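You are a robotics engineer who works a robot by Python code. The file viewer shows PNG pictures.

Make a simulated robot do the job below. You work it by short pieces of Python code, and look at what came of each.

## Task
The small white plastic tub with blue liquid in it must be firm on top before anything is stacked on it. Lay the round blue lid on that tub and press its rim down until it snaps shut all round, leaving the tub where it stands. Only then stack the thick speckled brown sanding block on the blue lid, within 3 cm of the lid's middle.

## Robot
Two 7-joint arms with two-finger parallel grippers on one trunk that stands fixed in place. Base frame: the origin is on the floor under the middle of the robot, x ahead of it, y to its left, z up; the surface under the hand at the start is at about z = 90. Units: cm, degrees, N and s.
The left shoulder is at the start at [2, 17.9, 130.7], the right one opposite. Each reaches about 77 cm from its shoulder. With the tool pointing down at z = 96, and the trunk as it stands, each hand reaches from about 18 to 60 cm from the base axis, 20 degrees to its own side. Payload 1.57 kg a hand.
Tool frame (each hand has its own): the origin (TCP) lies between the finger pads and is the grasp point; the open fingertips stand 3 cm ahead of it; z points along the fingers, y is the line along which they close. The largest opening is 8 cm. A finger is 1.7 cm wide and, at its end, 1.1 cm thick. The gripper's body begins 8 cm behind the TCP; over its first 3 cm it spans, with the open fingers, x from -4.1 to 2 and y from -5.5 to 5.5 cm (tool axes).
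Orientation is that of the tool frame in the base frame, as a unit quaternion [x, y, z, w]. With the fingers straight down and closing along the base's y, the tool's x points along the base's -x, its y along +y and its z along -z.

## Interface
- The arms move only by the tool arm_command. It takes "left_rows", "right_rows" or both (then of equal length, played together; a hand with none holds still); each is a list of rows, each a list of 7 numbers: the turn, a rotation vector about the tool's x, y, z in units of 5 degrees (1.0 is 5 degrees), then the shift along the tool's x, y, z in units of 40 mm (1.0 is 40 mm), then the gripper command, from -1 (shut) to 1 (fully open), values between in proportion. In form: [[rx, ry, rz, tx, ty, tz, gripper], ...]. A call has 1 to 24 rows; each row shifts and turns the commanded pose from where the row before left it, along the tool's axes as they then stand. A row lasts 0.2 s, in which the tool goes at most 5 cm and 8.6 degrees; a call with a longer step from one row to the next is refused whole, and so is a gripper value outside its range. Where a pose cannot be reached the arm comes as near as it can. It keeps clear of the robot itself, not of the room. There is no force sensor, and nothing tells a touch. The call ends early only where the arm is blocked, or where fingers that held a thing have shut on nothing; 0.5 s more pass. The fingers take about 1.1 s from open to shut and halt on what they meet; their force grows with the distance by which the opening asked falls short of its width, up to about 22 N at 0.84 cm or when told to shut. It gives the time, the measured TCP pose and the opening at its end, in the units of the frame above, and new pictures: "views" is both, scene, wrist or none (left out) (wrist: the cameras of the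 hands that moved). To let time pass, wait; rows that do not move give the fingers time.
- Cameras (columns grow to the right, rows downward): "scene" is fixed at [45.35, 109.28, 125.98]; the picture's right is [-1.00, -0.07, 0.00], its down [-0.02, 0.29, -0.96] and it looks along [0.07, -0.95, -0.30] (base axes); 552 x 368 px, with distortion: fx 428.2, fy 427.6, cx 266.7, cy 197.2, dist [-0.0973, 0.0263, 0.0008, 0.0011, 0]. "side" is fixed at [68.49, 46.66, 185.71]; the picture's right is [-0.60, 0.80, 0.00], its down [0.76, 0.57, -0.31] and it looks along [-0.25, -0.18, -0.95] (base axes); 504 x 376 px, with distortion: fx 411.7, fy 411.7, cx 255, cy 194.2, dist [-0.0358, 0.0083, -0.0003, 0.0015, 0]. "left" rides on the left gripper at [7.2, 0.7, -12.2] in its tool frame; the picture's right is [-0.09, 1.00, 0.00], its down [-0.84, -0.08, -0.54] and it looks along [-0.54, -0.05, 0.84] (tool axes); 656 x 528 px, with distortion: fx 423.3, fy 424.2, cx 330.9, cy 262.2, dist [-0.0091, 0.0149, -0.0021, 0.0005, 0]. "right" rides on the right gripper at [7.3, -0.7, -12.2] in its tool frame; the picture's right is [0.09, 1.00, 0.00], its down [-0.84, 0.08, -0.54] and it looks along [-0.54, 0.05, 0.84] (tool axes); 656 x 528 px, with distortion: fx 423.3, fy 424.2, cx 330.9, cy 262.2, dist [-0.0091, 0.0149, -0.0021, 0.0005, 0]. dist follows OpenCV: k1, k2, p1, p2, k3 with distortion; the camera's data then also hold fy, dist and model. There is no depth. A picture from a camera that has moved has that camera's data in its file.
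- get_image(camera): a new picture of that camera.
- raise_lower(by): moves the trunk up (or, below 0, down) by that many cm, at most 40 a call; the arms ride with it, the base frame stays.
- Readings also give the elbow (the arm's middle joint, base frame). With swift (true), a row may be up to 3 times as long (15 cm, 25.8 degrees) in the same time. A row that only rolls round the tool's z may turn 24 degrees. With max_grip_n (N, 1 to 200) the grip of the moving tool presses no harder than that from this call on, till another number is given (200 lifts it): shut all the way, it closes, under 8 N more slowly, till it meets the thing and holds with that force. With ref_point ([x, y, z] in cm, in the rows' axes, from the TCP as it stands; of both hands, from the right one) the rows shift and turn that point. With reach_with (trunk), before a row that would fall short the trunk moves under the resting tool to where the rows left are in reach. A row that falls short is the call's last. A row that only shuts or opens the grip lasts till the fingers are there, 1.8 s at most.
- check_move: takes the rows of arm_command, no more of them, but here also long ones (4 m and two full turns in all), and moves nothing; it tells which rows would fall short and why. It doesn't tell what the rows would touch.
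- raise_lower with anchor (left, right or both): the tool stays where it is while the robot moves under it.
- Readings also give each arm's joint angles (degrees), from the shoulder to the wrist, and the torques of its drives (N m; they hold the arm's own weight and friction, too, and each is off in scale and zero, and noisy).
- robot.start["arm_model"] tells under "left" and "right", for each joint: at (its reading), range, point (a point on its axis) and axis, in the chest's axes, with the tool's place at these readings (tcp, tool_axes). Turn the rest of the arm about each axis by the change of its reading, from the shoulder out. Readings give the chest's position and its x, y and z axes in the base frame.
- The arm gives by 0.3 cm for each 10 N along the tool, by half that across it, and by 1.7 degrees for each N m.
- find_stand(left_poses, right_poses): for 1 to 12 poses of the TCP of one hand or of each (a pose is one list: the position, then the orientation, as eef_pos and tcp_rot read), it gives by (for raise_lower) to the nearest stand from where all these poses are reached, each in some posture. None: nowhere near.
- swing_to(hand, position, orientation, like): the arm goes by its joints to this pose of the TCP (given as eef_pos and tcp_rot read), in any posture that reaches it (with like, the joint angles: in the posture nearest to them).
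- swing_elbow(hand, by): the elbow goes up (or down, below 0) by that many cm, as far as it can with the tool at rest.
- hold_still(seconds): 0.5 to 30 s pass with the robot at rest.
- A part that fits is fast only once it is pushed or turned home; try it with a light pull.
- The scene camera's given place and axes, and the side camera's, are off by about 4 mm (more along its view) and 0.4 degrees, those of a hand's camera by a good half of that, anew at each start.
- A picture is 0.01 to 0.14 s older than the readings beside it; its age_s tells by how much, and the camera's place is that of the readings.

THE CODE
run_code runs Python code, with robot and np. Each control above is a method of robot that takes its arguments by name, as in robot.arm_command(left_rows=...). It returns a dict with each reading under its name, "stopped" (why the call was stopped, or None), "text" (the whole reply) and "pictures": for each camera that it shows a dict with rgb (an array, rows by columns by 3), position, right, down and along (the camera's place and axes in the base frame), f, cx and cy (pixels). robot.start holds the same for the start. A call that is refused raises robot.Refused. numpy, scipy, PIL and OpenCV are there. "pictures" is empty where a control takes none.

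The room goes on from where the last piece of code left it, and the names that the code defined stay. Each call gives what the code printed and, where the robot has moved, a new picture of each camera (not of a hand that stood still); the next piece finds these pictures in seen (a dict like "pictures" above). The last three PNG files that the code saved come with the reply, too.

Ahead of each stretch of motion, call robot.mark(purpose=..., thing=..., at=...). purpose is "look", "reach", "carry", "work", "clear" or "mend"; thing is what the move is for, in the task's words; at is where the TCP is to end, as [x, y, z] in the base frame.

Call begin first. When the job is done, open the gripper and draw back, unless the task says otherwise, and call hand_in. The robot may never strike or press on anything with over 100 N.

Request:
begin()

```text
The code runs in /workdir/runs/start0.
clock: 0.0
left_eef_pos: [30.55, 40.18, 118.51]
left_tcp_rot: [0.0, 1.0, 0.0, -0.001]
left_finger_gap: 7.99
left_joint angles: [3.9, 99.0, 6.3, 109.0, 101.9, -96.6, 19.9]
left_joint torques: [5.51, 10.38, 5.32, -0.62, -0.04, -0.06, 0.07]
left_elbow: [4.47, 46.42, 135.58]
right_eef_pos: [40.08, 1.15, 118.96]
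right_tcp_rot: [0.0, 1.0, 0.0, 0.0]
right_finger_gap: 7.98
right_joint angles: [90.6, 15.1, -72.5, 90.1, -89.3, 107.7, -104.8]
right_joint torques: [8.6, -1.28, 4.39, -0.36, -0.15, -0.44, -0.07]
right_elbow: [30.79, -22.87, 131.88]
trunk travel left (down, up): [-36.0, 21.0]
chest position: [0.06, 0.01, 130.84]
chest axes: [[1.0, 0.0, 0.0], [0.0, 1.0, 0.0], [0.0, 0.0, 1.0]]
at 0 s; pictures: scene, right, left, side
```

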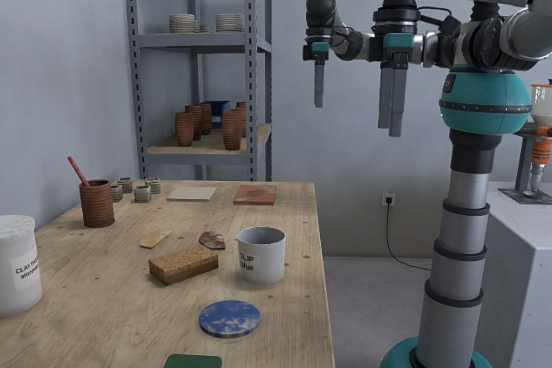

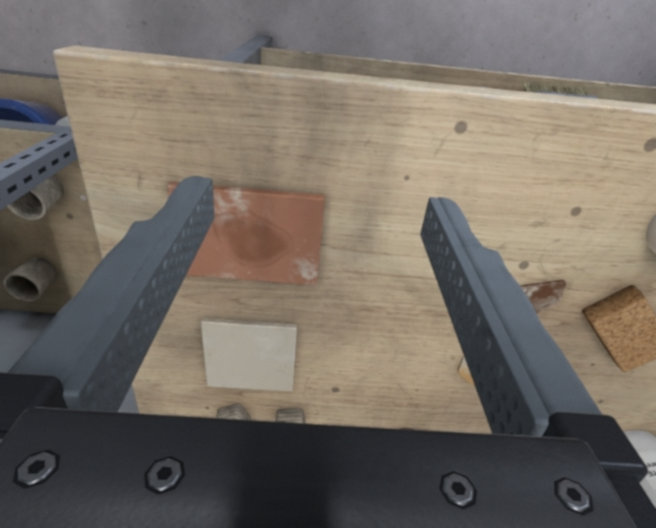

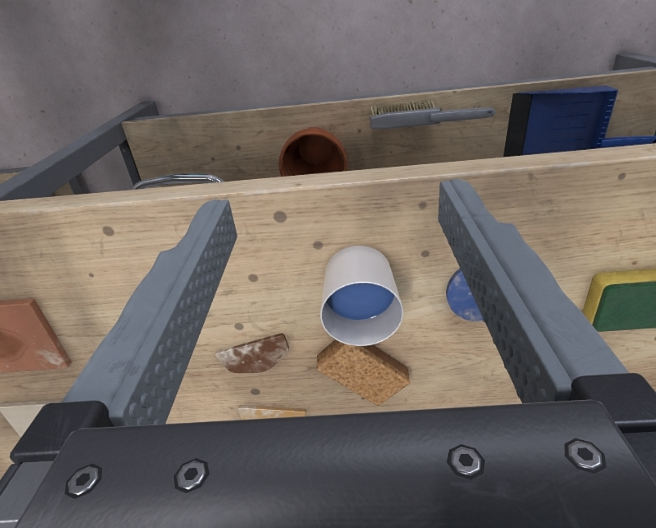

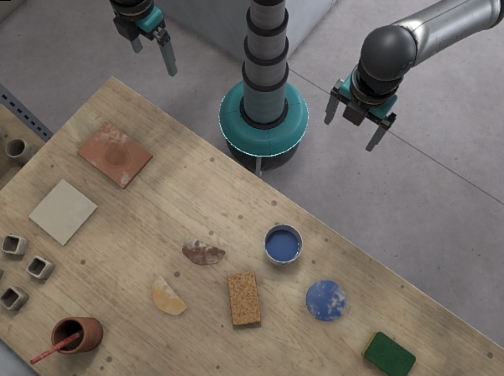

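```python
import cv2, json
from PIL import Image
S=robot.start
print(S.keys())
for k,p in S['pictures'].items():
    print(k,{a:(b if a!='rgb' else b.shape) for a,b in p.items()})
print(S['arm_model'])
def crop(p,box,s,name):
    im=Image.fromarray(p['rgb']).crop(box); im=im.resize((im.width*s,im.height*s),Image.BICUBIC); im.save(name)
P0=S['pictures']
crop(P0['scene'],(130,210,310,350),6,'a.png')
crop(P0['side'],(210,210,370,340),7,'b.png')
crop(P0['left'],(300,230,500,420),5,'c.png')
```

```text
dict_keys(['stopped', 'text', 'clock', 'left_eef_pos', 'left_tcp_rot', 'left_finger_gap', 'left_joint angles', 'left_joint torques', 'left_elbow', 'right_eef_pos', 'right_tcp_rot', 'right_finger_gap', 'right_joint angles', 'right_joint torques', 'right_elbow', 'trunk travel left (down, up)', 'chest position', 'chest axes', 'pictures', 'arm_model'])
scene {'position': array([ 45.35, 109.28, 125.98]), 'right': array([-0.9972, -0.0746,  0.    ]), 'down': array([-0.0221,  0.2946, -0.9554]), 'along': array([ 0.0713, -0.9527, -0.2955]), 'f': 428.2, 'cx': 266.7, 'cy': 197.2, 'fy': 427.6, 'dist': array([-0.0973,  0.0263,  0.0008,  0.0011,  0.    ]), 'model': 'radial', 'age_s': 0.053, 'rgb': (368, 552, 3)}
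right {'position': array([ 32.79,   0.44, 131.36]), 'right': array([-9.200e-02,  9.957e-01,  7.000e-04]), 'down': array([0.8372, 0.077 , 0.5414]), 'along': array([ 0.539 ,  0.0504, -0.8408]), 'f': 423.3, 'cx': 330.9, 'cy': 262.2, 'fy': 424.2, 'dist': array([-0.0091,  0.0149, -0.0021,  0.0005,  0.    ]), 'model': 'radial', 'age_s': 0.018, 'rgb': (528, 656, 3)}
left {'position': array([ 23.3 ,  40.87, 130.54]), 'right': array([ 9.180e-02,  9.957e-01, -7.000e-04]), 'down': array([ 0.8376, -0.0768,  0.5409]), 'along': array([ 0.5386, -0.0502, -0.8411]), 'f': 423.3, 'cx': 330.9, 'cy': 262.2, 'fy': 424.2, 'dist': array([-0.0091,  0.0149, -0.0021,  0.0005,  0.    ]), 'model': 'radial', 'age_s': 0.036, 'rgb': (528, 656, 3)}
side {'position': array([ 68.49,  46.66, 185.71]), 'right': array([-0.5971,  0.8021,  0.    ]), 'down': array([ 0.7637,  0.5685, -0.306 ]), 'along': array([-0.2455, -0.1827, -0.952 ]), 'f': 411.7, 'cx': 255.0, 'cy': 194.2, 'fy': 411.7, 'dist': array([-0.0358,  0.0083, -0.0003,  0.0015,  0.    ]), 'model': 'radial', 'age_s': 0.059, 'rgb': (376, 504, 3)}
{'left': {'at': [3.87, 98.95, 6.35, 109.03, 101.86, -96.65, 19.91], 'range': [[-66.0, 170.0], [-23.0, 147.0], [-147.0, 147.0], [2.0, 144.0], [-164.0, 164.0], [-115.0, 115.0], [-172.0, 172.0]], 'point': [[2.0, 11.32, 0.0], [2.0, 17.92, 0.0], [1.91, 26.55, 1.36], [4.48, 46.64, 5.02], [13.39, 46.36, 6.59], [30.46, 40.17, 8.71], [30.46, 40.17, 3.21]], 'axis': [[0.0, -1.0, 0.0], [0.9977, 0.0, 0.0675], [0.0105, -0.9878, -0.1553], [0.1766, 0.1547, -0.9721], [-0.9339, 0.3384, -0.1158], [-0.3406, -0.9402, -0.0001], [0.0, -0.0001, 1.0]], 'slides': [False, False, False, False, False, False, False], 'tcp': [30.46, 40.17, -12.29], 'tool_axes': [[-1.0, 0.0001, 0.0], [0.0001, 1.0, 0.0001], [0.0, 0.0001, -1.0]]}, 'right': {'at':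 [90.65, 15.11, -72.5, 90.12, -89.3, 107.66, -104.79], 'range': [[-66.0, 170.0], [-23.0, 147.0], [-147.0, 147.0], [2.0, 144.0], [-164.0, 164.0], [-115.0, 115.0], [-172.0, 172.0]], 'point': [[2.0, -11.32, 0.0], [2.0, -17.92, 0.0], [10.43, -20.2, 0.1], [30.81, -22.91, 1.18], [35.63, -15.71, 3.82], [40.08, 1.12, 9.37], [40.08, 1.12, 3.87]], 'axis': [[0.0, -1.0, 0.0], [0.0113, 0.0, -0.9999], [0.9654, -0.2607, 0.0109], [-0.0892, -0.2904, 0.9527], [0.2432, 0.9213, 0.3035], [-0.9669, 0.2552, 0.0001], [0.0, 0.0001, -1.0]], 'slides': [False, False, False, False, False, False, False], 'tcp': [40.08, 1.13, -11.63], 'tool_axes': [[-1.0, 0.0, 0.0], [0.0, 1.0, 0.0001], [0.0, 0.0001, -1.0]]}}
at 0 s; pictures: a.png, b.png, c.png
```

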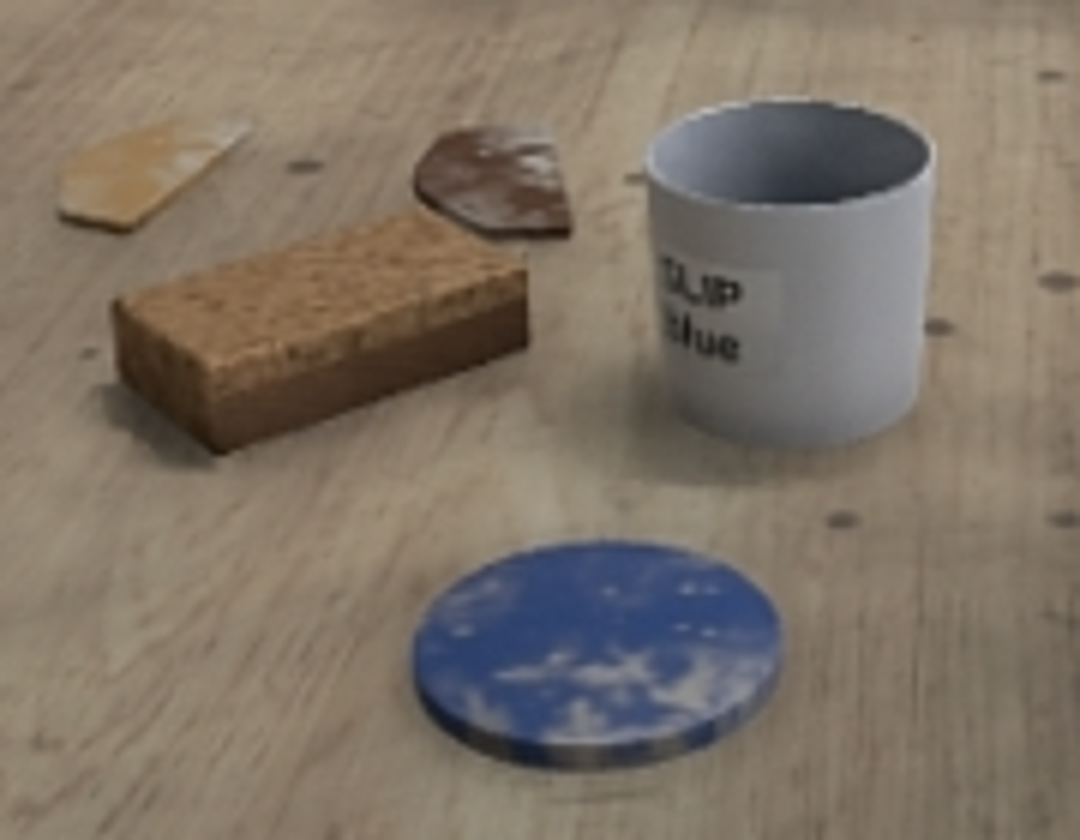

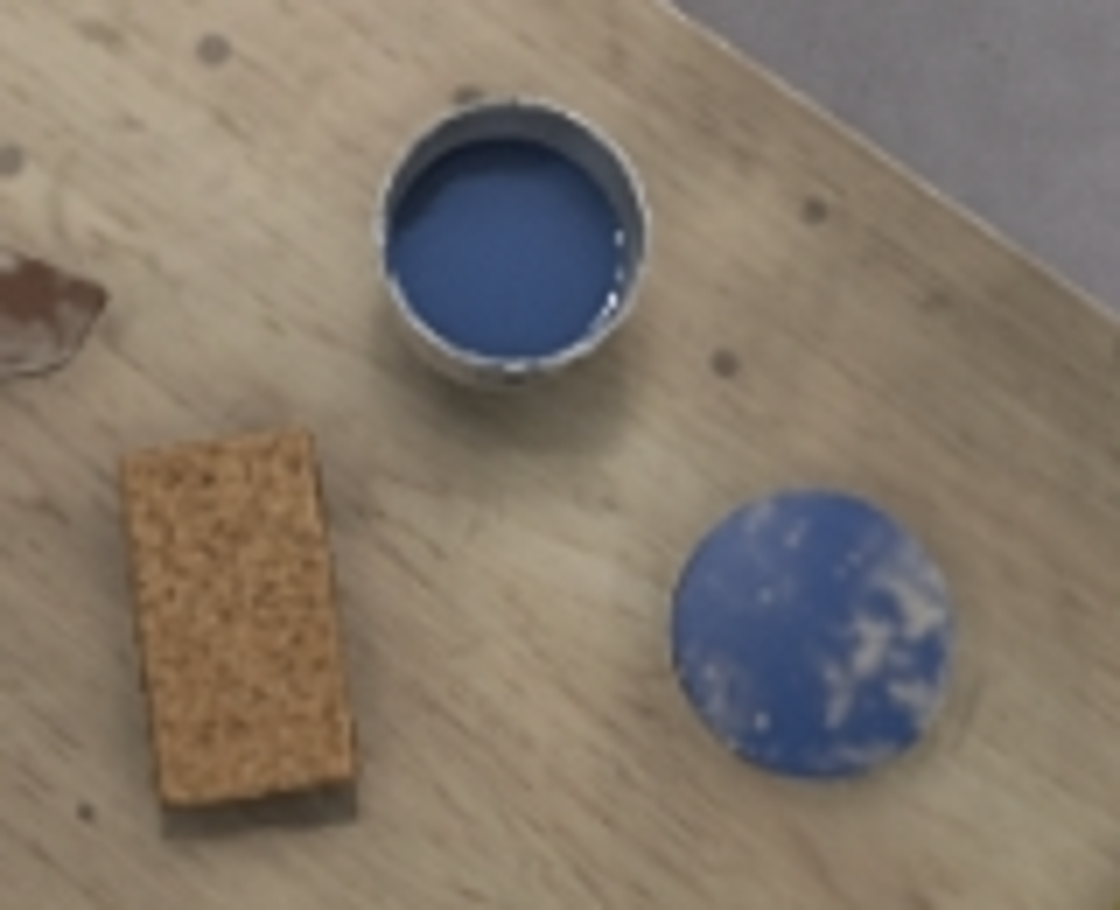

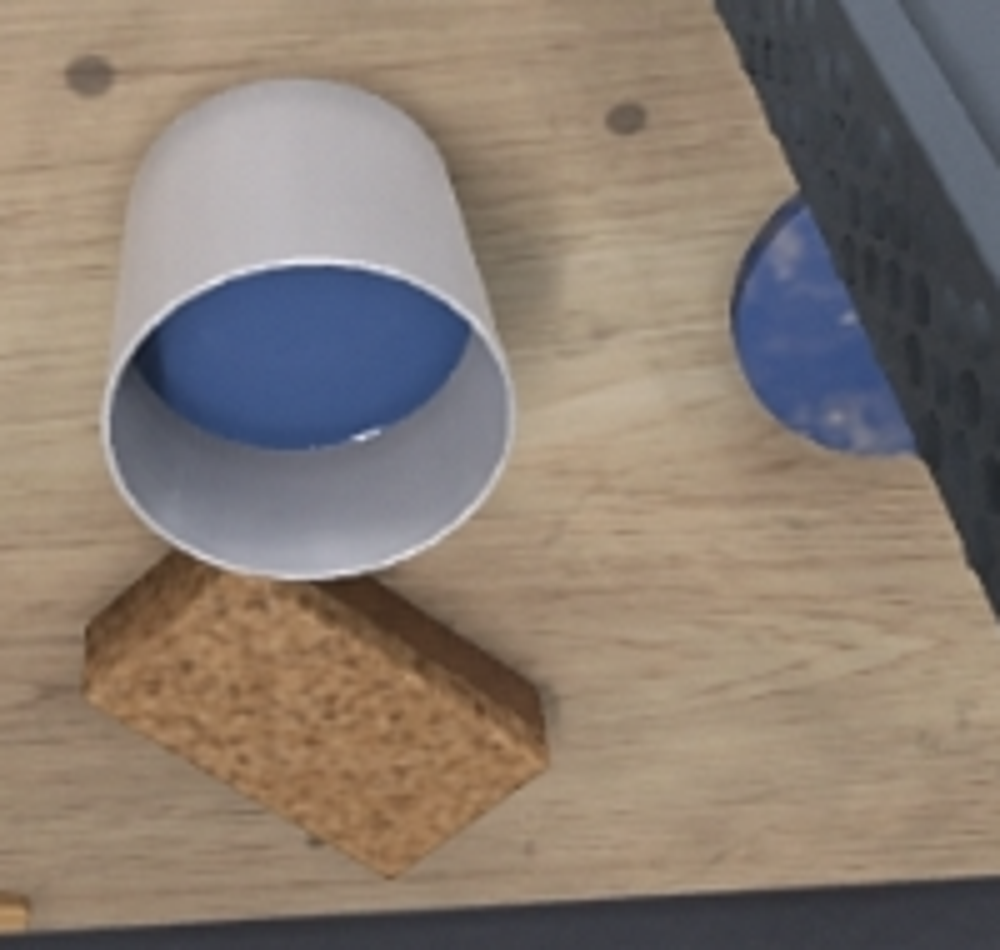

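```python
from scipy.spatial.transform import Rotation as Rot
from scipy.optimize import least_squares
def K(p): return np.array([[p['f'],0,p['cx']],[0,p['fy'],p['cy']],[0,0,1.]])
def Rc(p):
    R=np.array([p['right'],p['down'],p['along']],float)
    u,s,vt=np.linalg.svd(R); return u@vt
def ray(p,uv):
    uv=np.array(uv,float).reshape(-1,1,2)
    n=cv2.undistortPoints(uv,K(p),np.array(p['dist'],float)).reshape(-1,2)
    d=np.c_[n,np.ones(len(n))]@Rc(p)
    return d/np.linalg.norm(d,axis=1)[:,None]
def onz(p,uv,z):
    d=ray(p,uv); o=np.array(p['position'],float)
    return o+d*((z-o[2])/d[:,2])[:,None]
def proj(p,X):
    X=np.array(X,float).reshape(-1,3)
    c=(X-np.array(p['position']))@Rc(p).T
    return cv2.projectPoints(c,np.zeros(3),np.zeros(3),K(p),np.array(p['dist'],float))[0].reshape(-1,2)
def tri(obs):
    A=np.zeros((3,3));b=np.zeros(3)
    for p,uv in obs:
        d=ray(p,uv)[0];M=np.eye(3)-np.outer(d,d);A+=M;b+=M@p['position']
    X=np.linalg.solve(A,b)
    return X,[ (proj(p,X)[0]-uv).round(1) for p,uv in obs]
def un(box,s,pts): return (np.array(pts,float)+0.5)/s-0.5+np.array(box[:2])
A=lambda pts:un((130,210),6,pts); B=lambda pts:un((210,210),7,pts); C=lambda pts:un((300,230),5,pts)
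sc,sd,lf=P0['scene'],P0['side'],P0['left']
print('knot',tri([(sc,A([842,520])),(sd,B([724,363])),(lf,C([625,118]))]))
print('knot2',tri([(sc,A([938,327])),(sd,B([467,95])),(lf,C([90,75]))]))
print('knot3',tri([(sc,A([1064,520])),(sd,B([814,210]))]))
print('knot4',tri([(sc,A([1058,281])),(sd,B([213,48])),(lf,np.array([280,216.5]))]))
print('knot5',tri([(sc,A([90,353])),(sd,B([85,812])),(lf,C([314,842]))]))
print('block', tri([(sc,A([213,373])),(sd,B([353,778])),(lf,C([549,765]))]))
print('block', tri([(sc,A([113,301])),(sd,B([163,805])),(lf,C([392,879]))]))
print('block', tri([(sc,A([420,206])),(sd,B([121,458])),(lf,C([83,689]))]))
print('block', tri([(sc,A([528,260])),(sd,B([309,428]))]))
def fitcirc(obs,x0):
    def res(x):
        r=[]
        for p,uv in obs:
            X=onz(p,uv,x[2]); r+=list(np.hypot(X[:,0]-x[0],X[:,1]-x[1])-x[3])
        return r
    s=least_squares(res,x0); return s.x,np.round(s.fun,2)
tubobs=[(sc,A([[648,160],[790,98],[935,152],[790,208],[700,112],[880,110],[700,196],[890,192]])),(sd,B([[378,232],[512,98],[652,232],[512,372],[418,137],[608,137],[418,330],[608,332]])),(lf,C([[102,420],[310,258],[516,410],[310,582],[170,305],[450,303],[160,535],[460,528]]))]
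print(fitcirc(tubobs,[42,42,98,4]))
lidobs=[(sc,A([[414,650],[600,540],[783,630],[590,745],[480,562],[720,560],[470,722],[720,715]])),(sd,B([[672,630],[812,488],[955,632],[815,778],[714,530],[912,530],[714,735],[915,735]])),(lf,C([[738,320],[780,425],[860,455],[765,245]]))]
print(fitcirc(lidobs,[42,58,91,4]))
```

```text
knot (array([49.06980347, 48.89656798, 90.47109908]), [array([1.8, 1. ]), array([-0. ,  0.2]), array([-0.5,  2.6])])
knot2 (array([46.84236625, 36.97132643, 90.48068651]), [array([1.8, 0.6]), array([0.4, 1. ]), array([-2.1,  2.6])])
knot3 (array([43.24558879, 48.43380739, 90.68255242]), [array([ 1.2, -0.3]), array([-0.4,  0.8])])
knot4 (array([46.0077341 , 30.27107969, 87.46099554]), [array([-13.4,   7.3]), array([16.1, -7.8]), array([-22. ,  15.6])])
knot5 (array([72.82770042, 40.73532475, 90.28394018]), [array([0.8, 1.1]), array([0.2, 0.1]), array([-0.5,  2. ])])
block (array([66.90600426, 46.92835136, 93.07705626]), [array([0.5, 1. ]), array([ 0.4, -0.1]), array([-0.8,  1.8])])
block (array([71.12284344, 42.74171315, 93.07038709]), [array([1. , 1.1]), array([0.3, 0.3]), array([-0.7,  2.1])])
block (array([63.49322903, 35.17062376, 92.97195231]), [array([1.5, 1.8]), array([0.2, 0.1]), array([-0.8,  3.8])])
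block (array([59.34943631, 39.43789851, 93.59534754]), [array([ 0.7, -0.1]), array([-0.2,  0.5])])
(array([51.02008524, 41.24636048, 98.07755308,  4.16493382]), array([ 0.26,  0.17, -0.37, -0.15,  0.24, -0.14,  0.07, -0.38,  0.08,
        0.01,  0.03,  0.21,  0.01, -0.02,  0.17,  0.02, -0.09,  0.41,
        0.08, -0.45,  0.23,  0.25, -0.43, -0.21]))
(array([54.5812303 , 55.96296973, 91.29498693,  4.47586943]), array([ 0.16,  0.05, -0.21, -0.04,  0.4 , -0.08,  0.11, -0.15,  0.02,
        0.04,  0.06,  0.02, -0.08,  0.14,  0.1 , -0.04, -0.01, -0.29,
       -0.5 ,  0.29]))
at 0 s; pictures: none, as the robot has not moved
```

```python
rt=P0['right']
print('edge side',onz(sd,[[113,76],[300,208],[504,346]],90.4))
print('edge side',onz(sd,B([[668,0],[1120,315]]),90.4))
print('edge scene',onz(sc,[[314,183],[325,280],[334,366]],90.4))
print('edge left',onz(lf,[[10,201],[330,173],[650,147]],90.4))
print('edge right',onz(rt,[[72,46],[330,71],[650,103]],90.4))
print('sponge',onz(sd,[[380,332],[417,358],[362,356]],93))
crop(sc,(290,20,430,150),7,'a.png')
crop(sd,(310,60,420,160),9,'b.png')
crop(lf,(130,160,560,440),3,'c.png')
```

```text
edge side [[ 39.94169284 -22.46723223  90.4       ]
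 [ 40.24843587  39.13510354  90.4       ]
 [ 39.39044514  93.29143866  90.4       ]]
edge side [[39.85360903 40.32336499 90.4       ]
 [39.84029536 58.57262673 90.4       ]]
edge scene [[ 40.18975707 -21.70744545  90.4       ]
 [ 40.22153766  42.3344311   90.4       ]
 [ 40.28156723  64.90537886  90.4       ]]
edge left [[38.56644163  6.12188924 90.4       ]
 [38.53731844 39.3471211  90.4       ]
 [38.81689025 70.10640269 90.4       ]]
edge right [[ 39.04315995 -21.47165773  90.4       ]
 [ 38.92669601   0.95128365  90.4       ]
 [ 38.99980092  30.69110108  90.4       ]]
sponge [[53.51216776 68.94863266 93.        ]
 [53.34803789 78.05585414 93.        ]
 [59.91558456 68.43292992 93.        ]]
at 0 s; pictures: a.png, b.png, c.png
```

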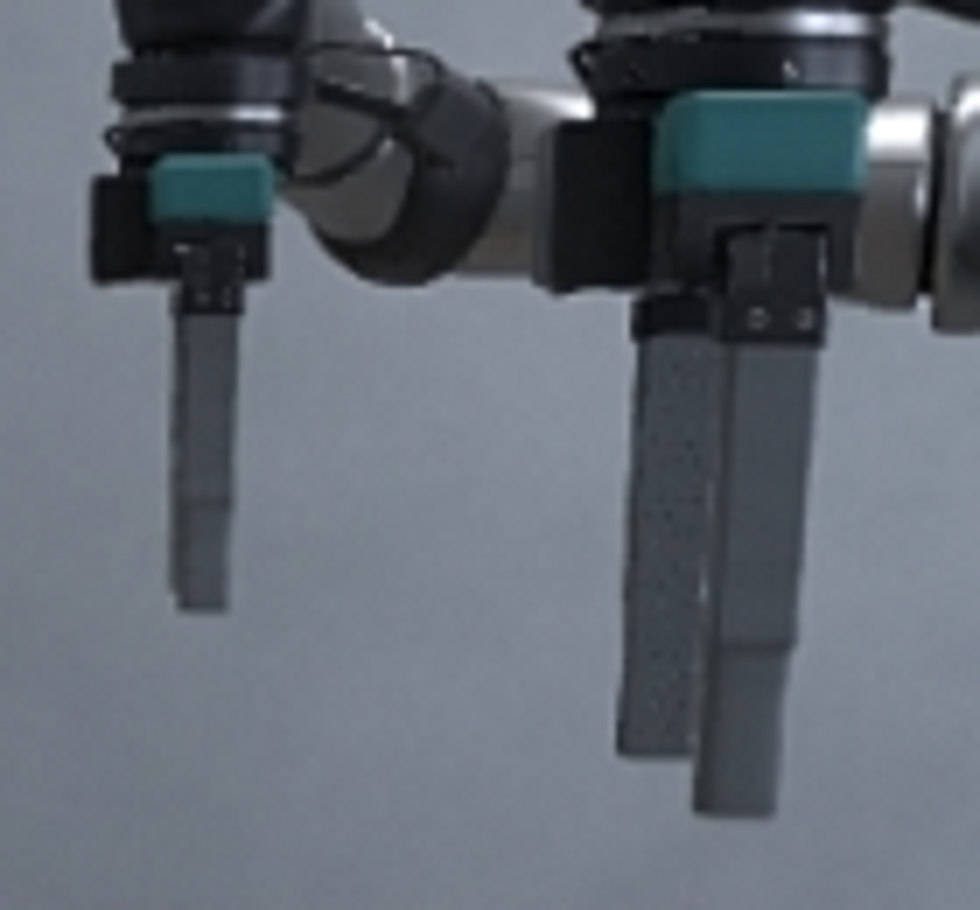

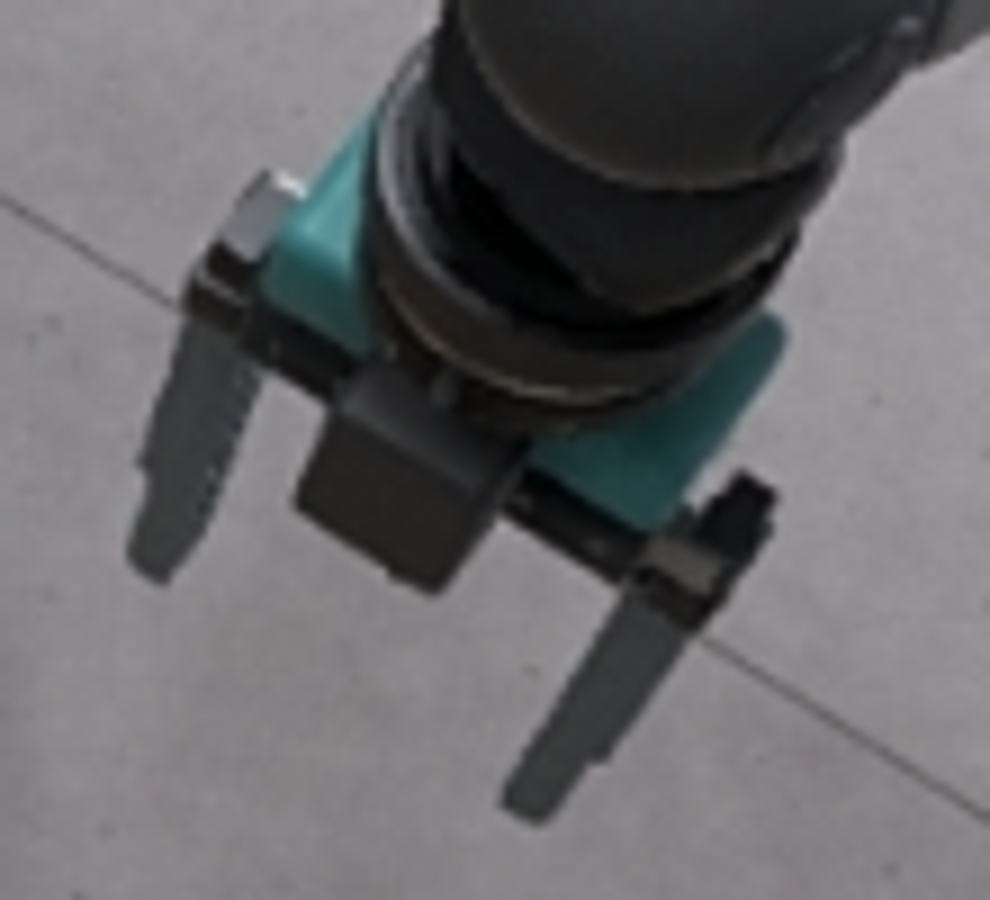

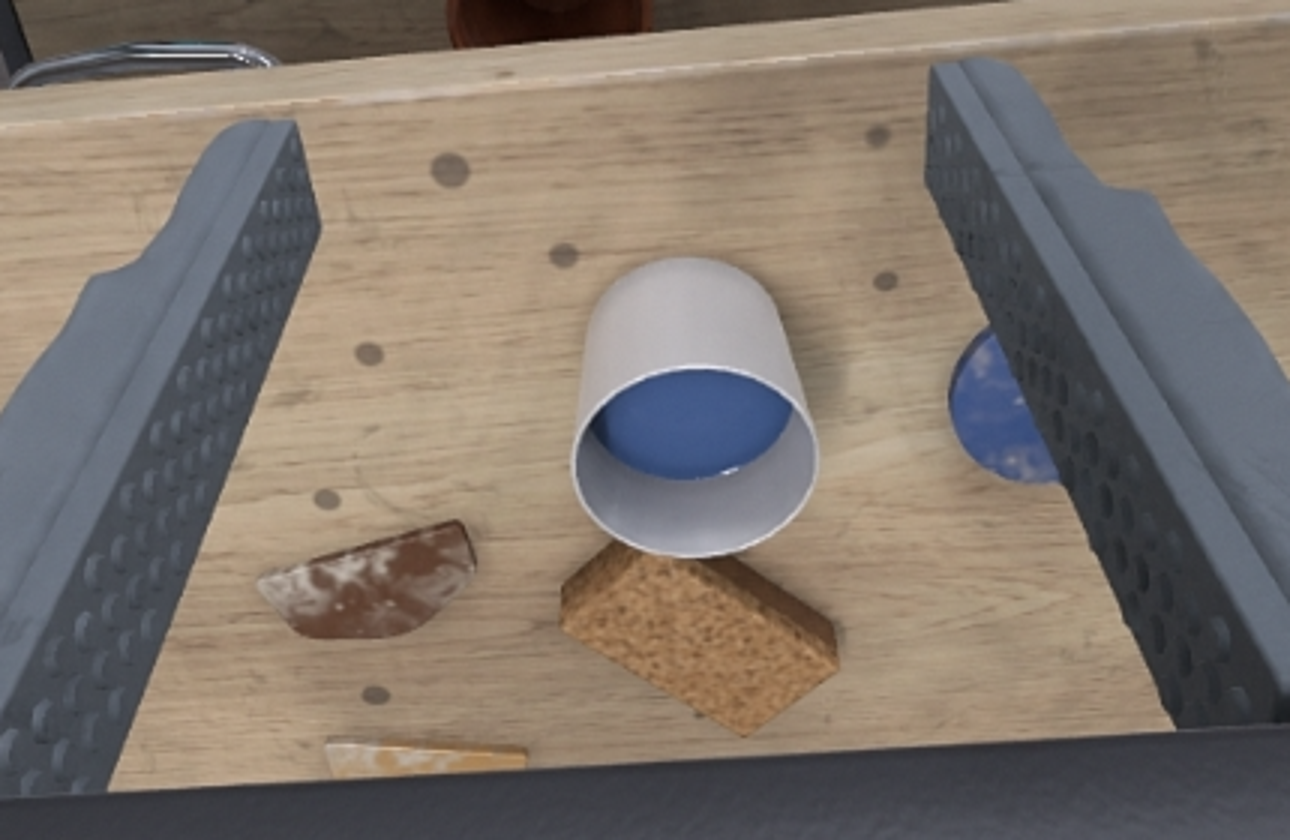

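```python
from scipy import ndimage as ndi
def blob(p,uv,r=5):
    g=p['rgb'][:,:,0].astype(float)
    d=ndi.gaussian_filter(g,r*1.2)-ndi.gaussian_filter(g,r*0.4)
    u,v=np.round(uv).astype(int)
    if not(r+2<u<g.shape[1]-r-3 and r+2<v<g.shape[0]-r-3): return None,0
    w=d[v-r:v+r+1,u-r:u+r+1]; j,i=np.unravel_index(w.argmax(),w.shape); u+=i-r; v+=j-r
    du=0.5*(d[v,u-1]-d[v,u+1])/(d[v,u-1]-2*d[v,u]+d[v,u+1]); dv=0.5*(d[v-1,u]-d[v+1,u])/(d[v-1,u]-2*d[v,u]+d[v+1,u])
    return np.array([u+du,v+dv]),d[v,u]
kn=[onz(lf,u,90.3)[0] for u in [[280,216.5],[318,245],[425,253.5],[422,205],[253,278],[239,326],[255,391.5],[108,231]]]+[onz(rt,u,90.3)[0] for u in [[407,177.5],[335,390]]]
tiles=[]
KO=[]
for i,X in enumerate(kn):
    row=[]
    for n in ['scene','side','left','right']:
        p=P0[n]; uv=proj(p,X)[0]; b,s=blob(p,uv,4 if n in('scene','side') else 6)
        t=np.zeros((120,120,3),np.uint8)
        if b is not None:
            t=cv2.resize(cv2.getRectSubPix(p['rgb'],(30,30),tuple(map(float,b))),(120,120),interpolation=cv2.INTER_CUBIC); cv2.circle(t,(60,60),1,(255,0,0),-1)
            print(i,n,uv.round(1),(b-uv).round(1),round(s,1)); KO.append((i,n,b,s))
        row.append(t)
    tiles.append(np.vstack(row))
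Image.fromarray(np.hstack(tiles)).save('a.png')
def pose(r,h='left'): return np.array(r[h+'_eef_pos'],float),Rot.from_quat(r[h+'_tcp_rot']).as_matrix()
pL,RL=pose(S)
for sy in(-1,1):
  for sx in (1,-1):
    X=pL+RL@np.array([sx*.85,sy*4,3]); print(sy,sx,(proj(lf,X)[0]-[130,160]+.5)*3-.5,(proj(sc,X)[0]-[290,20]+.5)*7-.5,(proj(sd,X)[0]-[310,60]+.5)*9-.5)
```

```text
0 scene [308.8 258.5] [-2.5 -2. ] 22.0
0 side [275.1 203.4] [-1.3 -0.8] 25.6
0 left [280.  216.5] [-0.4 -0.8] 35.1
1 scene [288.4 266.3] [-2.4 -2. ] 22.2
1 side [278.  224.5] [-2.6  6.7] 26.7
1 left [318. 245.] [-0.6 -0.4] 35.4
2 scene [272.8 298.6] [-2.9 -2.1] 16.0
2 side [313.8 261.4] [-0.5  0.2] 17.6
2 left [425.  253.5] [ 0.  -0.2] 27.6
3 scene [310.2 298.4] [-2.8 -2.2] 14.8
3 side [326.4 239.8] [-0.3 -0.2] 15.0
3 left [422. 205.] [ 0.  -0.2] 25.3
4 scene [271.2 248.2] [12.6  7.4] -1.4
4 side [241.8 217.2] [-1.8 -0.5] 21.7
4 left [253. 278.] [-0.2 -0.4] 34.4
4 right [582.8 212.8] [-7.3 -2.3] 29.8
5 scene [238.9 241.1] [1.1 2.4] 19.3
5 side [213.2 232.7] [-2.3 -0.5] 20.1
5 left [239. 326.] [-0.6 -0.2] 29.3
5 right [531.3 265.6] [-7.8 -1.4] 24.4
6 scene [183.1 238.7] [-2.8 -1.5] 18.2
6 side [179.3 273.5] [-2.7  0.5] 26.9
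6 left [255.  391.5] [-0.3 -0.1] 28.3
6 right [496.8 342.6] [-5.8 -8.1] 8.0
7 scene [307.1 224.1] [-2.7 -1.7] 9.3
7 side [214.  160.5] [-2.2 -1.2] 21.3
7 left [108. 231.] [-0.  -0.2] 34.8
7 right [469.9 130.1] [-8.9 -3.6] 23.1
8 scene [285.4 216.2] [-1.8 -2.6] 1.9
8 side [184.8 164.8] [0.1 1.4] 5.5
8 left [ 82.4 274.6] [-63.8  -0.5] 6.9
8 right [407.  177.5] [-0.5 -0.2] 16.0
9 scene [162.  207.6] [-3.3  0.3] 8.3
9 side [ 82.4 259.1] [0.2 2.6] 25.7
9 left [141.3 446.5] [-31.5  45.6] 0.3
9 right [335. 390.] [-0.1 -0.8] 22.1
-1 1 [286.89940104 119.24812479] [713.08660744 780.66724357] [206.82843738 545.20574499]
-1 -1 [315.29748347 234.31418259] [642.40318588 779.45020826] [162.4486085  603.22040533]
1 1 [914.46063574  65.20447587] [788.55878514 835.04021917] [528.67990259 751.7804201 ]
1 -1 [909.20138856 186.0386048 ] [709.58579266 833.59795864] [485.3227231  812.05032229]
at 0 s; pictures: a.png
```

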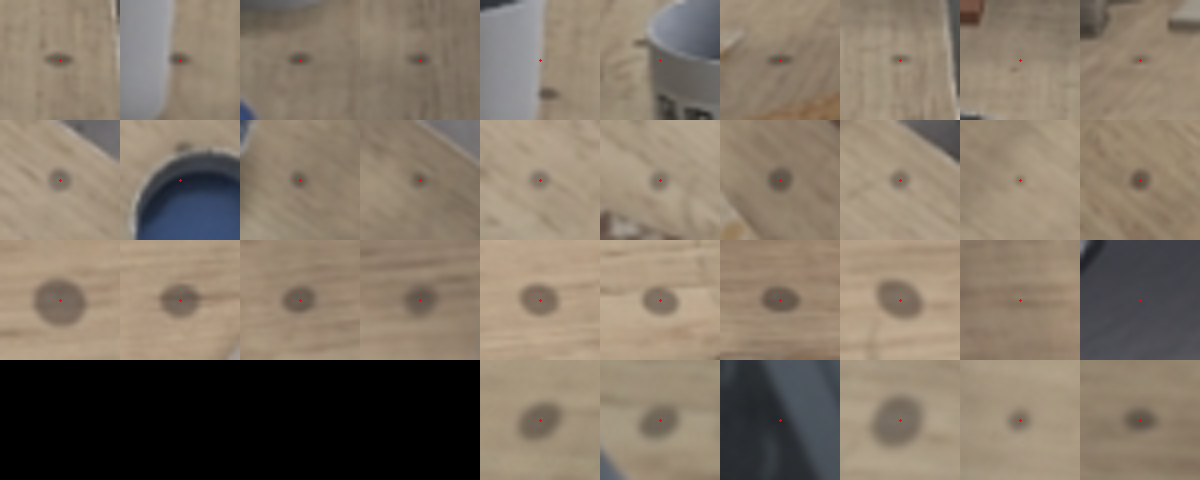

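```python
bad={(1,'side'),(4,'scene'),(5,'scene'),(6,'right'),(8,'scene'),(8,'left'),(9,'left')}
OBS=[(i,n,P0[n],b) for i,n,b,s in KO if (i,n) not in bad]
OBS+=[(10,'scene',sc,A([90,353])),(10,'side',sd,B([85,812])),(10,'left',lf,C([314,840]))]
kn.append(np.array([72.8,40.7,90.3]))
def corr(p,c):
    q=dict(p); R=Rc(p); q['position']=np.array(p['position'])+R.T@c[:3]
    R2=Rot.from_rotvec(np.radians(c[3:6])).as_matrix()@R
    q['right'],q['down'],q['along']=R2; return q
names=['scene','side','left','right']
FO=[]
for (sy,sx),uv in zip([(-1,1),(-1,-1),(1,1),(1,-1)],[[296,121],[322,228],[931,66],[924,183]]):
    FO.append(('left',lf,pL,RL,sx,sy,4.0,un((130,160),3,uv),0.7))
FO.append(('scene',sc,pL,RL,-1,-1,4.0,un((290,20),7,[617,756]),0.8))
FO.append(('scene',sc,pL,RL,-1,1,4.0,un((290,20),7,[694,813]),0.8))
FO.append(('scene',sc,pL,RL,1,1,4.6,un((290,20),7,[777,816]),0.8))
FO.append(('side',sd,pL,RL,-1,-1,4.0,un((310,60),9,[166,586]),1))
FO.append(('side',sd,pL,RL,-1,1,4.0,un((310,60),9,[498,803]),1))
def BA():
    def res(x):
        c={n:x[6*i:6*i+6] for i,n in enumerate(names)}; z=x[24]; fw,fz,fy=x[25:28]; pts=x[28:].reshape(-1,2); r=[]
        for n in names:
            s=np.array([.4,.4,.7,.4,.4,.4]) if n in('scene','side') else np.array([.22,.22,.3,.25,.25,.25])
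            r+=list(c[n]/s)
        r+=[(fw-.85)/.05,(fz-3)/.1,fy/.05]
        for i,n,p,b in OBS: r+=list((proj(corr(p,c[n]),[*pts[i],z])[0]-b)/(0.3 if n in('scene','side') else 0.6))
        for n,p,pp,RR,sx,sy,h,uv,s in FO: r+=list((proj(corr(p,c[n]),pp+RR@np.array([sx*fw,sy*(h+fy),fz]))[0]-uv)/s)
        return np.array(r)
    x0=np.r_[np.zeros(24),90.3,.85,3,0,np.array(kn)[:,:2].ravel()]
    s=least_squares(res,x0); cov=np.linalg.pinv(s.jac.T@s.jac)
    print('table z',s.x[24:28].round(2),np.sqrt(cov[24,24]).round(2),'rms',np.sqrt((s.fun**2).mean()).round(2),'max',abs(s.fun).max().round(1))
    c={n:s.x[6*i:6*i+6] for i,n in enumerate(names)}
    for n in names: print(n,c[n].round(2))
    return c,s.x[24],s.x[28:].reshape(-1,2),s
CC,ZT,KP,sol=BA()
sc2,sd2,lf2,rt2=[corr(P0[n],CC[n]) for n in names]
m={id(sc):sc2,id(sd):sd2,id(lf):lf2}
print(fitcirc([(m[id(p)],u) for p,u in tubobs],[51,41,98,4]))
print(fitcirc([(m[id(p)],u) for p,u in lidobs],[54,56,91,4]))
print('block', tri([(sc2,A([213,373])),(sd2,B([353,778])),(lf2,C([549,765]))]))
print('block', tri([(sc2,A([113,301])),(sd2,B([163,805])),(lf2,C([392,879]))]))
print('block', tri([(sc2,A([420,206])),(sd2,B([121,458])),(lf2,C([83,689]))]))
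print('block', tri([(sc2,A([528,260])),(sd2,B([309,428]))]))
print('edge side',onz(sd2,B([[668,0],[1120,315]]),ZT))
print('edge scene',onz(sc2,[[314,183],[325,280],[334,366]],ZT))
print('edge left',onz(lf2,un((130,160),3,[[0,128],[600,78],[1289,18]]),ZT))
```

```text
table z [8.992e+01 8.200e-01 2.970e+00 7.000e-02] 0.18 rms 0.4 max 1.3
scene [ 0.01  0.42 -0.45  0.04 -0.22 -0.21]
side [ 0.02 -0.02  0.49  0.13  0.06 -0.12]
left [-0.09  0.05 -0.11  0.01  0.19  0.05]
right [ 0.12  0.15  0.36  0.1  -0.16  0.02]
(array([51.14229417, 41.16035337, 97.54683731,  4.19075073]), array([-0.08,  0.02,  0.01, -0.03, -0.09, -0.02, -0.07, -0.02,  0.01,
        0.  ,  0.05,  0.16, -0.03, -0.01,  0.1 ,  0.01,  0.01,  0.07,
       -0.02,  0.01,  0.03, -0.07, -0.03,  0.  ]))
(array([54.67423399, 55.93531785, 90.66826241,  4.52511605]), array([-0.05, -0.04, -0.  ,  0.02,  0.2 , -0.02,  0.02,  0.05,  0.  ,
       -0.  , -0.02, -0.02, -0.1 ,  0.07,  0.08, -0.11, -0.07, -0.  ,
       -0.07,  0.05]))
block (array([67.0162164 , 46.79914004, 92.70454652]), [array([-0.6, -0.2]), array([ 0.3, -0.2]), array([-0.3, -0.4])])
block (array([71.22471939, 42.59158078, 92.73294951]), [array([ 0.1, -0. ]), array([0. , 0.1]), array([-0.1, -0. ])])
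block (array([63.5517673 , 35.00650021, 92.61535898]), [array([0.3, 0.7]), array([-0. , -0.3]), array([0.2, 1.3])])
block (array([59.3053008 , 39.32195651, 92.9791579 ]), [array([-0.,  0.]), array([ 0., -0.])])
edge side [[39.97805472 40.2868112  89.92157479]
 [39.99424625 58.5239961  89.92157479]]
edge scene [[ 39.59330864 -21.42219441  89.92157479]
 [ 39.92009576  42.67755263  89.92157479]
 [ 40.08453536  65.3144819   89.92157479]]
edge left [[40.02220035 17.77351875 89.92157479]
 [40.07778023 38.92370069 89.92157479]
 [40.07992862 61.90289352 89.92157479]]
at 0 s; pictures: none, as the robot has not moved
```

```python
AM=S['arm_model']['left']
def fk(q,cz):
    R=np.eye(3);t=np.zeros(3);pts=[]
    for i in range(7):
        p=np.array(AM['point'][i]);a=np.array(AM['axis'][i]);a=a/np.linalg.norm(a)
        pts.append(R@p+t)
        Ri=Rot.from_rotvec(a*np.radians(q[i]-AM['at'][i])).as_matrix()
        t=R@(p-Ri@p)+t; R=R@Ri
    o=np.array([0.06,0,cz])
    return R@np.array(AM['tcp'])+t+o,R@np.array(AM['tool_axes']).T,np.array(pts)+o
for e in (2,10,20,30,40):
    q=list(AM['at']);q[3]=e;_,_,pt=fk(q,130);print(e,np.linalg.norm(pt[5]-pt[1]))
R0=np.diag([-1.,1,-1])
def ori(az,tilt,roll=0): return (Rot.from_euler('z',az,degrees=True)*Rot.from_euler('y',-tilt,degrees=True)).as_matrix()@R0@Rot.from_euler('z',roll,degrees=True).as_matrix()
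lo,hi=np.array(AM['range']).T
def ik(p,R,q0,cz):
    def res(q):
        a,b,_=fk(q,cz); return np.r_[a-p,30*Rot.from_matrix(R.T@b).as_rotvec(),0.003*(q-q0),0.02*((q-(lo+hi)/2)/((hi-lo)/2))**3]
    s=least_squares(res,np.clip(q0,lo+1,hi-1),bounds=(lo,hi)); return s.x,np.linalg.norm(s.fun[:6])
def U(az): return np.array([np.cos(np.radians(az)),np.sin(np.radians(az)),0])
def tcp(tip,R): return np.array(tip,float)-3*R[:,2]
TUB=np.array([51.14,41.16,97.6]);LID=np.array([54.67,55.94,90.72]);BLK=np.array([65.28,40.9,92.7])
def simulate(wps,q,cz):
    p,R,_=fk(q,cz)
    for name,tip,R2 in wps:
        p2=tcp(tip,R2); w=Rot.from_matrix(R.T@R2).as_rotvec(); em=0
        for s in np.linspace(0,1,11)[1:]:
            q,e=ik(p+(p2-p)*s,R@Rot.from_rotvec(w*s).as_matrix(),q,cz); em=max(em,e)
        p,R=p2,R2; print(name,q.round(0),round(em,2),'elbow',fk(q,cz)[2][3].round(0))
    return q
for roll in (90,-90):
    print(roll,'tool x',ori(15,90,roll)[:,0].round(2))
    wps=[('drag0',LID+5.5*U(15)+[0,0,.2],ori(15,48)),('drag1',LID-8*U(15)+[0,0,.2],ori(15,48)),
     ('up',[36,51,97],ori(15,75,roll*.7)),('pinch',[38.7,51.7,90.4],ori(15,90,roll)),('place',TUB-3.3*U(10)+[0,0,2],ori(10,77,roll)),
     ('press',TUB+3.3*U(25),ori(25,15,0)),('blk',BLK+[0,0,-1.5],ori(45,48,0)),('put',TUB+[0,0,1.5],ori(45,48,0))]
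    simulate(wps,np.array(S['left_joint angles']),113.8)
# base radius of the tub
print(np.hypot(*(onz(sc2,A([[795,446],[720,435],[880,428]]),ZT)-TUB)[:,:2].T),np.hypot(*(onz(lf2,C([[295,78],[200,108],[390,108]]),ZT)-TUB)[:,:2].T))
```

```text
2 56.092014564116475
10 56.28213421176896
20 56.134815719686124
30 55.56095908932118
40 54.56495316992176
90 tool x [-0.26  0.97 -0.  ]
drag0 [-66. 128.  15.  53. 164. -14. -28.] 1.39 elbow [ 20.  40. 119.]
drag1 [-27. 122. -22.  94. 157.   6. -26.] 0.33 elbow [ 11.  43. 125.]
up [-17. 130. -58. 124. 125.  66. -64.] 0.0 elbow [  8.  42. 130.]
pinch [ -27.   99.  -40.  105.  116.   72. -105.] 0.0 elbow [  5.  47. 115.]
place [ -22.  123.  -22.  126.  151.   53. -120.] 0.0 elbow [ 10.  43. 127.]
press [-54. 139.  26.  57. 128. -63.  23.] 7.52 elbow [ 22.  36. 125.]
blk [-66. 147.  28.  70.  70. -44.  99.] 3.23 elbow [ 26.  33. 122.]
put [-40. 131.  23. 107.  60. -61. 106.] 1.78 elbow [ 17.  39. 128.]
-90 tool x [ 0.26 -0.97 -0.  ]
drag0 [-66. 128.  15.  53. 164. -14. -28.] 1.39 elbow [ 20.  40. 119.]
drag1 [-27. 122. -22.  94. 157.   6. -26.] 0.33 elbow [ 11.  43. 125.]
up [ 51. 118. -92. 124. 128.  32.  30.] 0.0 elbow [ -7.  45. 121.]
pinch [  55.   96. -113.  105.  110.   62.   70.] 0.0 elbow [  1.  47. 113.]
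place [ 32.  98. -56. 126. 164.  41.  21.] 0.03 elbow [  3.  47. 116.]
press [-51. 147.   9.  57. 147. -57.  15.] 0.01 elbow [ 23.  33. 127.]
blk [-66. 147.  28.  70.  70. -44.  99.] 3.23 elbow [ 26.  33. 122.]
put [-40. 131.  23. 107.  60. -61. 106.] 1.78 elbow [ 17.  39. 128.]
[3.61295953 3.58028577 3.63434221] [3.75921559 3.66762863 3.66366066]
at 0 s; pictures: none, as the robot has not moved
```

```python
for r0,rp,r2 in ((0,90,0),(0,-90,0),(0,90,180),(180,90,180),(-180,-90,-180)):
  wps=[('drag0',LID+5.5*U(15)+[0,0,.2],ori(15,48,r0)),('drag1',LID-8*U(15)+[0,0,.2],ori(15,48,r0)),
     ('pinch',[38.7,51.7,90.4],ori(15,90,rp)),('place',TUB-3.3*U(10)+[0,0,2],ori(10,77,rp)),
     ('press',TUB+3.3*U(25),ori(25,15,r2)),('blk',BLK+[0,0,-1.5],ori(45,48,r2)),('put',TUB+[0,0,1.5],ori(45,48,r2))]
  for seed in ([70,50,-70,40,-90,40,0],[70,50,-70,40,90,-40,0]):
    best=None
    for j7 in (-100,0,100):
        s=np.array(seed,float);s[6]=j7
        q,e=ik(tcp(wps[0][1],wps[0][2]),wps[0][2],s,113.8)
        if best is None or e<best[1]-0.01: best=(q,e)
    print('---',r0,rp,r2); simulate(wps,best[0],113.8)
```

```text
--- 0 90 0
drag0 [  93.   60. -118.   44.  -64.   26.  172.] 0.0 elbow [ 19.  42. 113.]
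drag1 [ 130.   89. -147.   79.  -76.   26.  172.] 5.01 elbow [  5.  47. 113.]
pinch [ 144.  145. -147.  105. -164.   -3.  119.] 2.78 elbow [-10.  36.  94.]
place [ 170.  147. -147.  127. -143.   51.   96.] 2.45 elbow [ 0. 35. 90.]
press [  98.   28.  -16.    2. -164.   88.  172.] 7.41 elbow [ 28.  31. 120.]
blk [  79.   25.    2.    2. -164.   35.  172.] 14.89 elbow [ 28.  31. 112.]
put [  96.   32.  -13.    2. -164.   66.  172.] 20.93 elbow [ 27.  33. 119.]
--- 0 90 0
drag0 [ 70.  60. -68.  44.  83. -39.  -4.] 0.0 elbow [ 18.  42. 109.]
drag1 [ 59.  93. -74.  94.  66. -31.  33.] 0.0 elbow [  4.  47. 114.]
pinch [  50.   96. -108.  105.  -69.  -62.   70.] 0.0 elbow [  1.  47. 113.]
place [ 58.  96. -80. 126. -13. -40.  15.] 0.0 elbow [  2.  47. 114.]
press [ 83.  50. -59.  57.  65. -96.  27.] 0.0 elbow [ 23.  39. 113.]
blk [ 73.  37. -68.  56.  29. -70.  69.] 0.0 elbow [ 26.  33. 107.]
put [ 71.  65. -64. 107.  37. -93.  78.] 0.0 elbow [ 16.  43. 110.]
--- 0 -90 0
drag0 [  93.   60. -118.   44.  -64.   26.  172.] 0.0 elbow [ 19.  42. 113.]
drag1 [ 130.   89. -147.   79.  -76.   26.  172.] 5.01 elbow [  5.  47. 113.]
pinch [ 146.  147. -145.  105.  -28.    4.  161.] 0.02 elbow [-9. 35. 93.]
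place [ 170.  147. -147.  127.   37.  -50.   96.] 2.45 elbow [ 0. 35. 90.]
press [ 120.   47. -135.   57.  112.  -70.   27.] 3.3 elbow [ 22.  38. 123.]
blk [ 105.   29. -144.   56.   74.  -47.   91.] 0.0 elbow [ 28.  31. 118.]
put [ 135.   55. -147.  107.   57.  -68.  101.] 0.0 elbow [ 16.  41. 125.]
--- 0 -90 0
drag0 [ 70.  60. -68.  44.  83. -39.  -4.] 0.0 elbow [ 18.  42. 109.]
drag1 [ 59.  93. -74.  94.  66. -31.  33.] 0.0 elbow [  4.  47. 114.]
pinch [ 143.  144. -147.  105.   32.    4.  104.] 0.03 elbow [-10.  36.  94.]
place [ 170.  147. -147.  127.   37.  -50.   96.] 2.45 elbow [ 0. 35. 90.]
press [ 120.   47. -135.   57.  112.  -70.   27.] 3.3 elbow [ 22.  38. 123.]
blk [ 105.   29. -144.   56.   74.  -47.   91.] 0.0 elbow [ 28.  31. 118.]
put [ 135.   55. -147.  107.   57.  -68.  101.] 0.0 elbow [ 16.  41. 125.]
--- 0 90 180
drag0 [  93.   60. -118.   44.  -64.   26.  172.] 0.0 elbow [ 19.  42. 113.]
drag1 [ 130.   89. -147.   79.  -76.   26.  172.] 5.01 elbow [  5.  47. 113.]
pinch [ 144.  145. -147.  105. -164.   -3.  119.] 2.78 elbow [-10.  36.  94.]
place [ 170.  147. -147.  127. -143.   51.   96.] 2.45 elbow [ 0. 35. 90.]
press [ 120.   47. -135.   57.  -68.   70.   27.] 3.3 elbow [ 22.  38. 123.]
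blk [ 105.   29. -144.   56. -106.   46.   91.] 0.0 elbow [ 28.  31. 118.]
put [ 135.   55. -147.  107. -123.   68.  101.] 0.0 elbow [ 16.  41. 125.]
--- 0 90 180
drag0 [ 70.  60. -68.  44.  83. -39.  -4.] 0.0 elbow [ 18.  42. 109.]
drag1 [ 59.  93. -74.  94.  66. -31.  33.] 0.0 elbow [  4.  47. 114.]
pinch [  50.   96. -108.  105.  -69.  -62.   70.] 0.0 elbow [  1.  47. 113.]
place [ 58.  96. -80. 126. -13. -40.  15.] 0.0 elbow [  2.  47. 114.]
press [  87.   51.  -66.   57.   69.  -93. -152.] 0.0 elbow [ 22.  39. 114.]
blk [  76.   38.  -76.   56.   33.  -69. -108.] 0.0 elbow [ 26.  34. 109.]
put [ 78.  66. -72. 107.  39. -91. -99.] 0.0 elbow [ 16.  43. 112.]
--- 180 90 180
drag0 [ 70.  60. -68.  44. -97.  38.  -4.] 0.0 elbow [ 18.  42. 109.]
drag1 [  60.   93.  -74.   94. -114.   31.   33.] 0.0 elbow [  4.  47. 114.]
pinch [ 143.  144. -147.  105. -148.   -4.  104.] 0.04 elbow [-10.  36.  94.]
place [ 170.  147. -147.  127. -143.   51.   96.] 2.45 elbow [ 0. 35. 90.]
press [ 120.   47. -135.   57.  -68.   70.   27.] 3.3 elbow [ 22.  38. 123.]
blk [ 105.   29. -144.   56. -106.   46.   91.] 0.0 elbow [ 28.  31. 118.]
put [ 135.   55. -147.  107. -123.   68.  101.] 0.0 elbow [ 16.  41. 125.]
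--- 180 90 180
drag0 [  93.   60. -118.   44.  116.  -26.  172.] 0.0 elbow [ 19.  42. 113.]
drag1 [ 130.   89. -147.   79.  104.  -26.  172.] 5.0 elbow [  5.  47. 113.]
pinch [ 146.  147. -145.  105.  152.   -4.  161.] 0.02 elbow [-9. 35. 93.]
place [ 131.  113. -147.  127.  164.   32.  172.] 4.81 elbow [ -4.  45. 105.]
press [-66. 147.   9.  29. 164. -71. 172.] 10.18 elbow [ 26.  33. 121.]
blk [-66. 139.  12.  66. 164.   3. 172.] 16.32 elbow [ 23.  37. 120.]
put [-23. 141. -25. 113. 164.  21. 172.] 16.23 elbow [ 13.  37. 133.]
--- -180 -90 -180
drag0 [ 70.  60. -68.  44. -97.  38.  -4.] 0.0 elbow [ 18.  42. 109.]
drag1 [  60.   93.  -74.   94. -114.   31.   33.] 0.0 elbow [  4.  47. 114.]
pinch [ 144.  145. -147.  105. -164.   -3.  -61.] 0.98 elbow [-10.  36.  94.]
place [ 170.  147. -147.  127. -143.   51.  -84.] 2.45 elbow [ 0. 35. 90.]
press [ 114.   50. -121.   57.  -78.   75.   29.] 6.28 elbow [ 22.  39. 121.]
blk [ 100.   33. -129.   56. -116.   53.   88.] 0.0 elbow [ 28.  32. 116.]
put [ 125.   61. -132.  107. -127.   75.   96.] 0.0 elbow [ 16.  42. 121.]
--- -180 -90 -180
drag0 [  93.   60. -118.   44.  116.  -26.  172.] 0.0 elbow [ 19.  42. 113.]
drag1 [ 130.   89. -147.   79.  104.  -26.  172.] 5.0 elbow [  5.  47. 113.]
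pinch [ 144.  146. -146.  105.    5.    3.  130.] 2.78 elbow [-9. 36. 94.]
place [ 170.  147. -147.  127.   37.  -50.   96.] 2.45 elbow [ 0. 35. 90.]
press [  70.   17.   21.   57.  -15. -112.  172.] 7.41 elbow [ 29.  28. 107.]
blk [ 90. -17. 106.  64. -90. -28. 172.] 1.76 elbow [ 31.  12. 113.]
put [125. -23. 132. 107. -68. -18. 119.] 0.91 elbow [ 26.   8. 128.]
at 0 s; pictures: none, as the robot has not moved
```

```python
from scipy.special import comb
from scipy.spatial.transform import Slerp
CMD=dict(p=pL.copy(),R=RL.copy(),g=8.0)
def tipof(p,R): return p+3*R[:,2]
def curve(start,ctrl,R2,g2=None,n=None,v=3.0,w=7.0,ease=0.5,gspan=(0,1),rspan=(0,1)):
    # start: (p,R,g); ctrl: Bezier control points of the fingertip centre
    p,R,g=start; g2=g if g2 is None else g2
    P=np.array([tipof(p,R)]+[np.array(c,float) for c in ctrl]); d=len(P)-1
    rv=Rot.from_matrix(R.T@R2).as_rotvec()
    sp=lambda s,a:float(np.clip((s-a[0])/(a[1]-a[0]),0,1))
    def at(s):
        t=sum(comb(d,i)*s**i*(1-s)**(d-i)*P[i] for i in range(d+1)); Rr=R@Rot.from_rotvec(rv*sp(s,rspan)).as_matrix()
        return tcp(t,Rr),Rr,g+(g2-g)*sp(s,gspan)
    ss=np.linspace(0,1,201); Q=[at(s) for s in ss]
    c=np.r_[0,np.cumsum([max(np.linalg.norm(b[0]-a[0])/v,np.degrees(Rot.from_matrix(a[1].T@b[1]).magnitude())/w,1e-9) for a,b in zip(Q,Q[1:])])]
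    n=n or max(1,int(np.ceil(c[-1]*(1+ease*.5))))
    u=np.linspace(0,1,n+1)[1:]; u=(1-ease)*u+ease*(3*u**2-2*u**3)
    return [at(np.interp(x*c[-1],c,ss)) for x in u]
def now(): return CMD['p'],CMD['R'],CMD['g']
def rows_of(path):
    p,R,_=now(); rows=[]
    for p2,R2,g in path:
        rows.append([*map(float,np.degrees(Rot.from_matrix(R.T@R2).as_rotvec())/5),*map(float,R.T@(p2-p)/4),float(np.clip(g/4-1,-1,1))]); p,R=p2,R2
    return rows
def report(r):
    p,R=pose(r)
    print('t',r['clock'],'stop',r['stopped'],'tip',tipof(p,R).round(2),'err',(tipof(p,R)-tipof(CMD['p'],CMD['R'])).round(2),np.degrees(Rot.from_matrix(R@CMD['R'].T).as_rotvec()).round(2),'gap',r['left_finger_gap'],'\n q',r['left_joint angles'],'tq',r['left_joint torques'],'chest',r['chest position'])
def go(path,**kw):
    global LAST
    r=robot.arm_command(left_rows=rows_of(path),**kw); CMD['p'],CMD['R'],CMD['g']=path[-1]; LAST=r; report(r)
    if r['stopped'] or 'short' in r['text']: print(r['text'])
    return r
def chk(path): 
    r=robot.check_move(left_rows=rows_of(path)); print(r['text']); return r
Rd=ori(15,47)
def tip_from_corner(c,R): return np.array(c,float)-0.85*R[:,0]
c0=LID+5.3*U(15); c0[2]=92.5
robot.mark(purpose='reach',thing='round blue lid',at=list(tcp(tip_from_corner(c0,Rd),Rd)))
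r=robot.raise_lower(by=-17); CMD['p'],CMD['R']=pose(r); report(r); print(r['right_eef_pos'])
path=curve(now(),[[36,51,100],[55,56.5,99],tip_from_corner(c0,Rd)],Rd,4.6,gspan=(0,.6))
print(len(path)); ck=chk(path)
```

```text
t 2.7 stop None tip [30.44 40.1  98.55] err [0. 0. 0.] [0. 0. 0.] gap 7.99 
 q [3.5, 98.9, 6.7, 109.0, 101.8, -96.7, 19.9] tq [5.93, 9.93, 4.91, -0.37, -0.15, 0.07, 0.08] chest [0.01, 0.13, 113.87]
[40.05, 1.17, 102.11]
15
left hand would fall short: row 15 (row 15: joint 1, 5 at its end (1 is at the shoulder); short by 1.6 cm and 3.0 degrees; another posture of the arm reaches the last pose; with reach_with the robot looks for a place from which the rows are in reach)
at 3 s; pictures: scene, right, left, side
```

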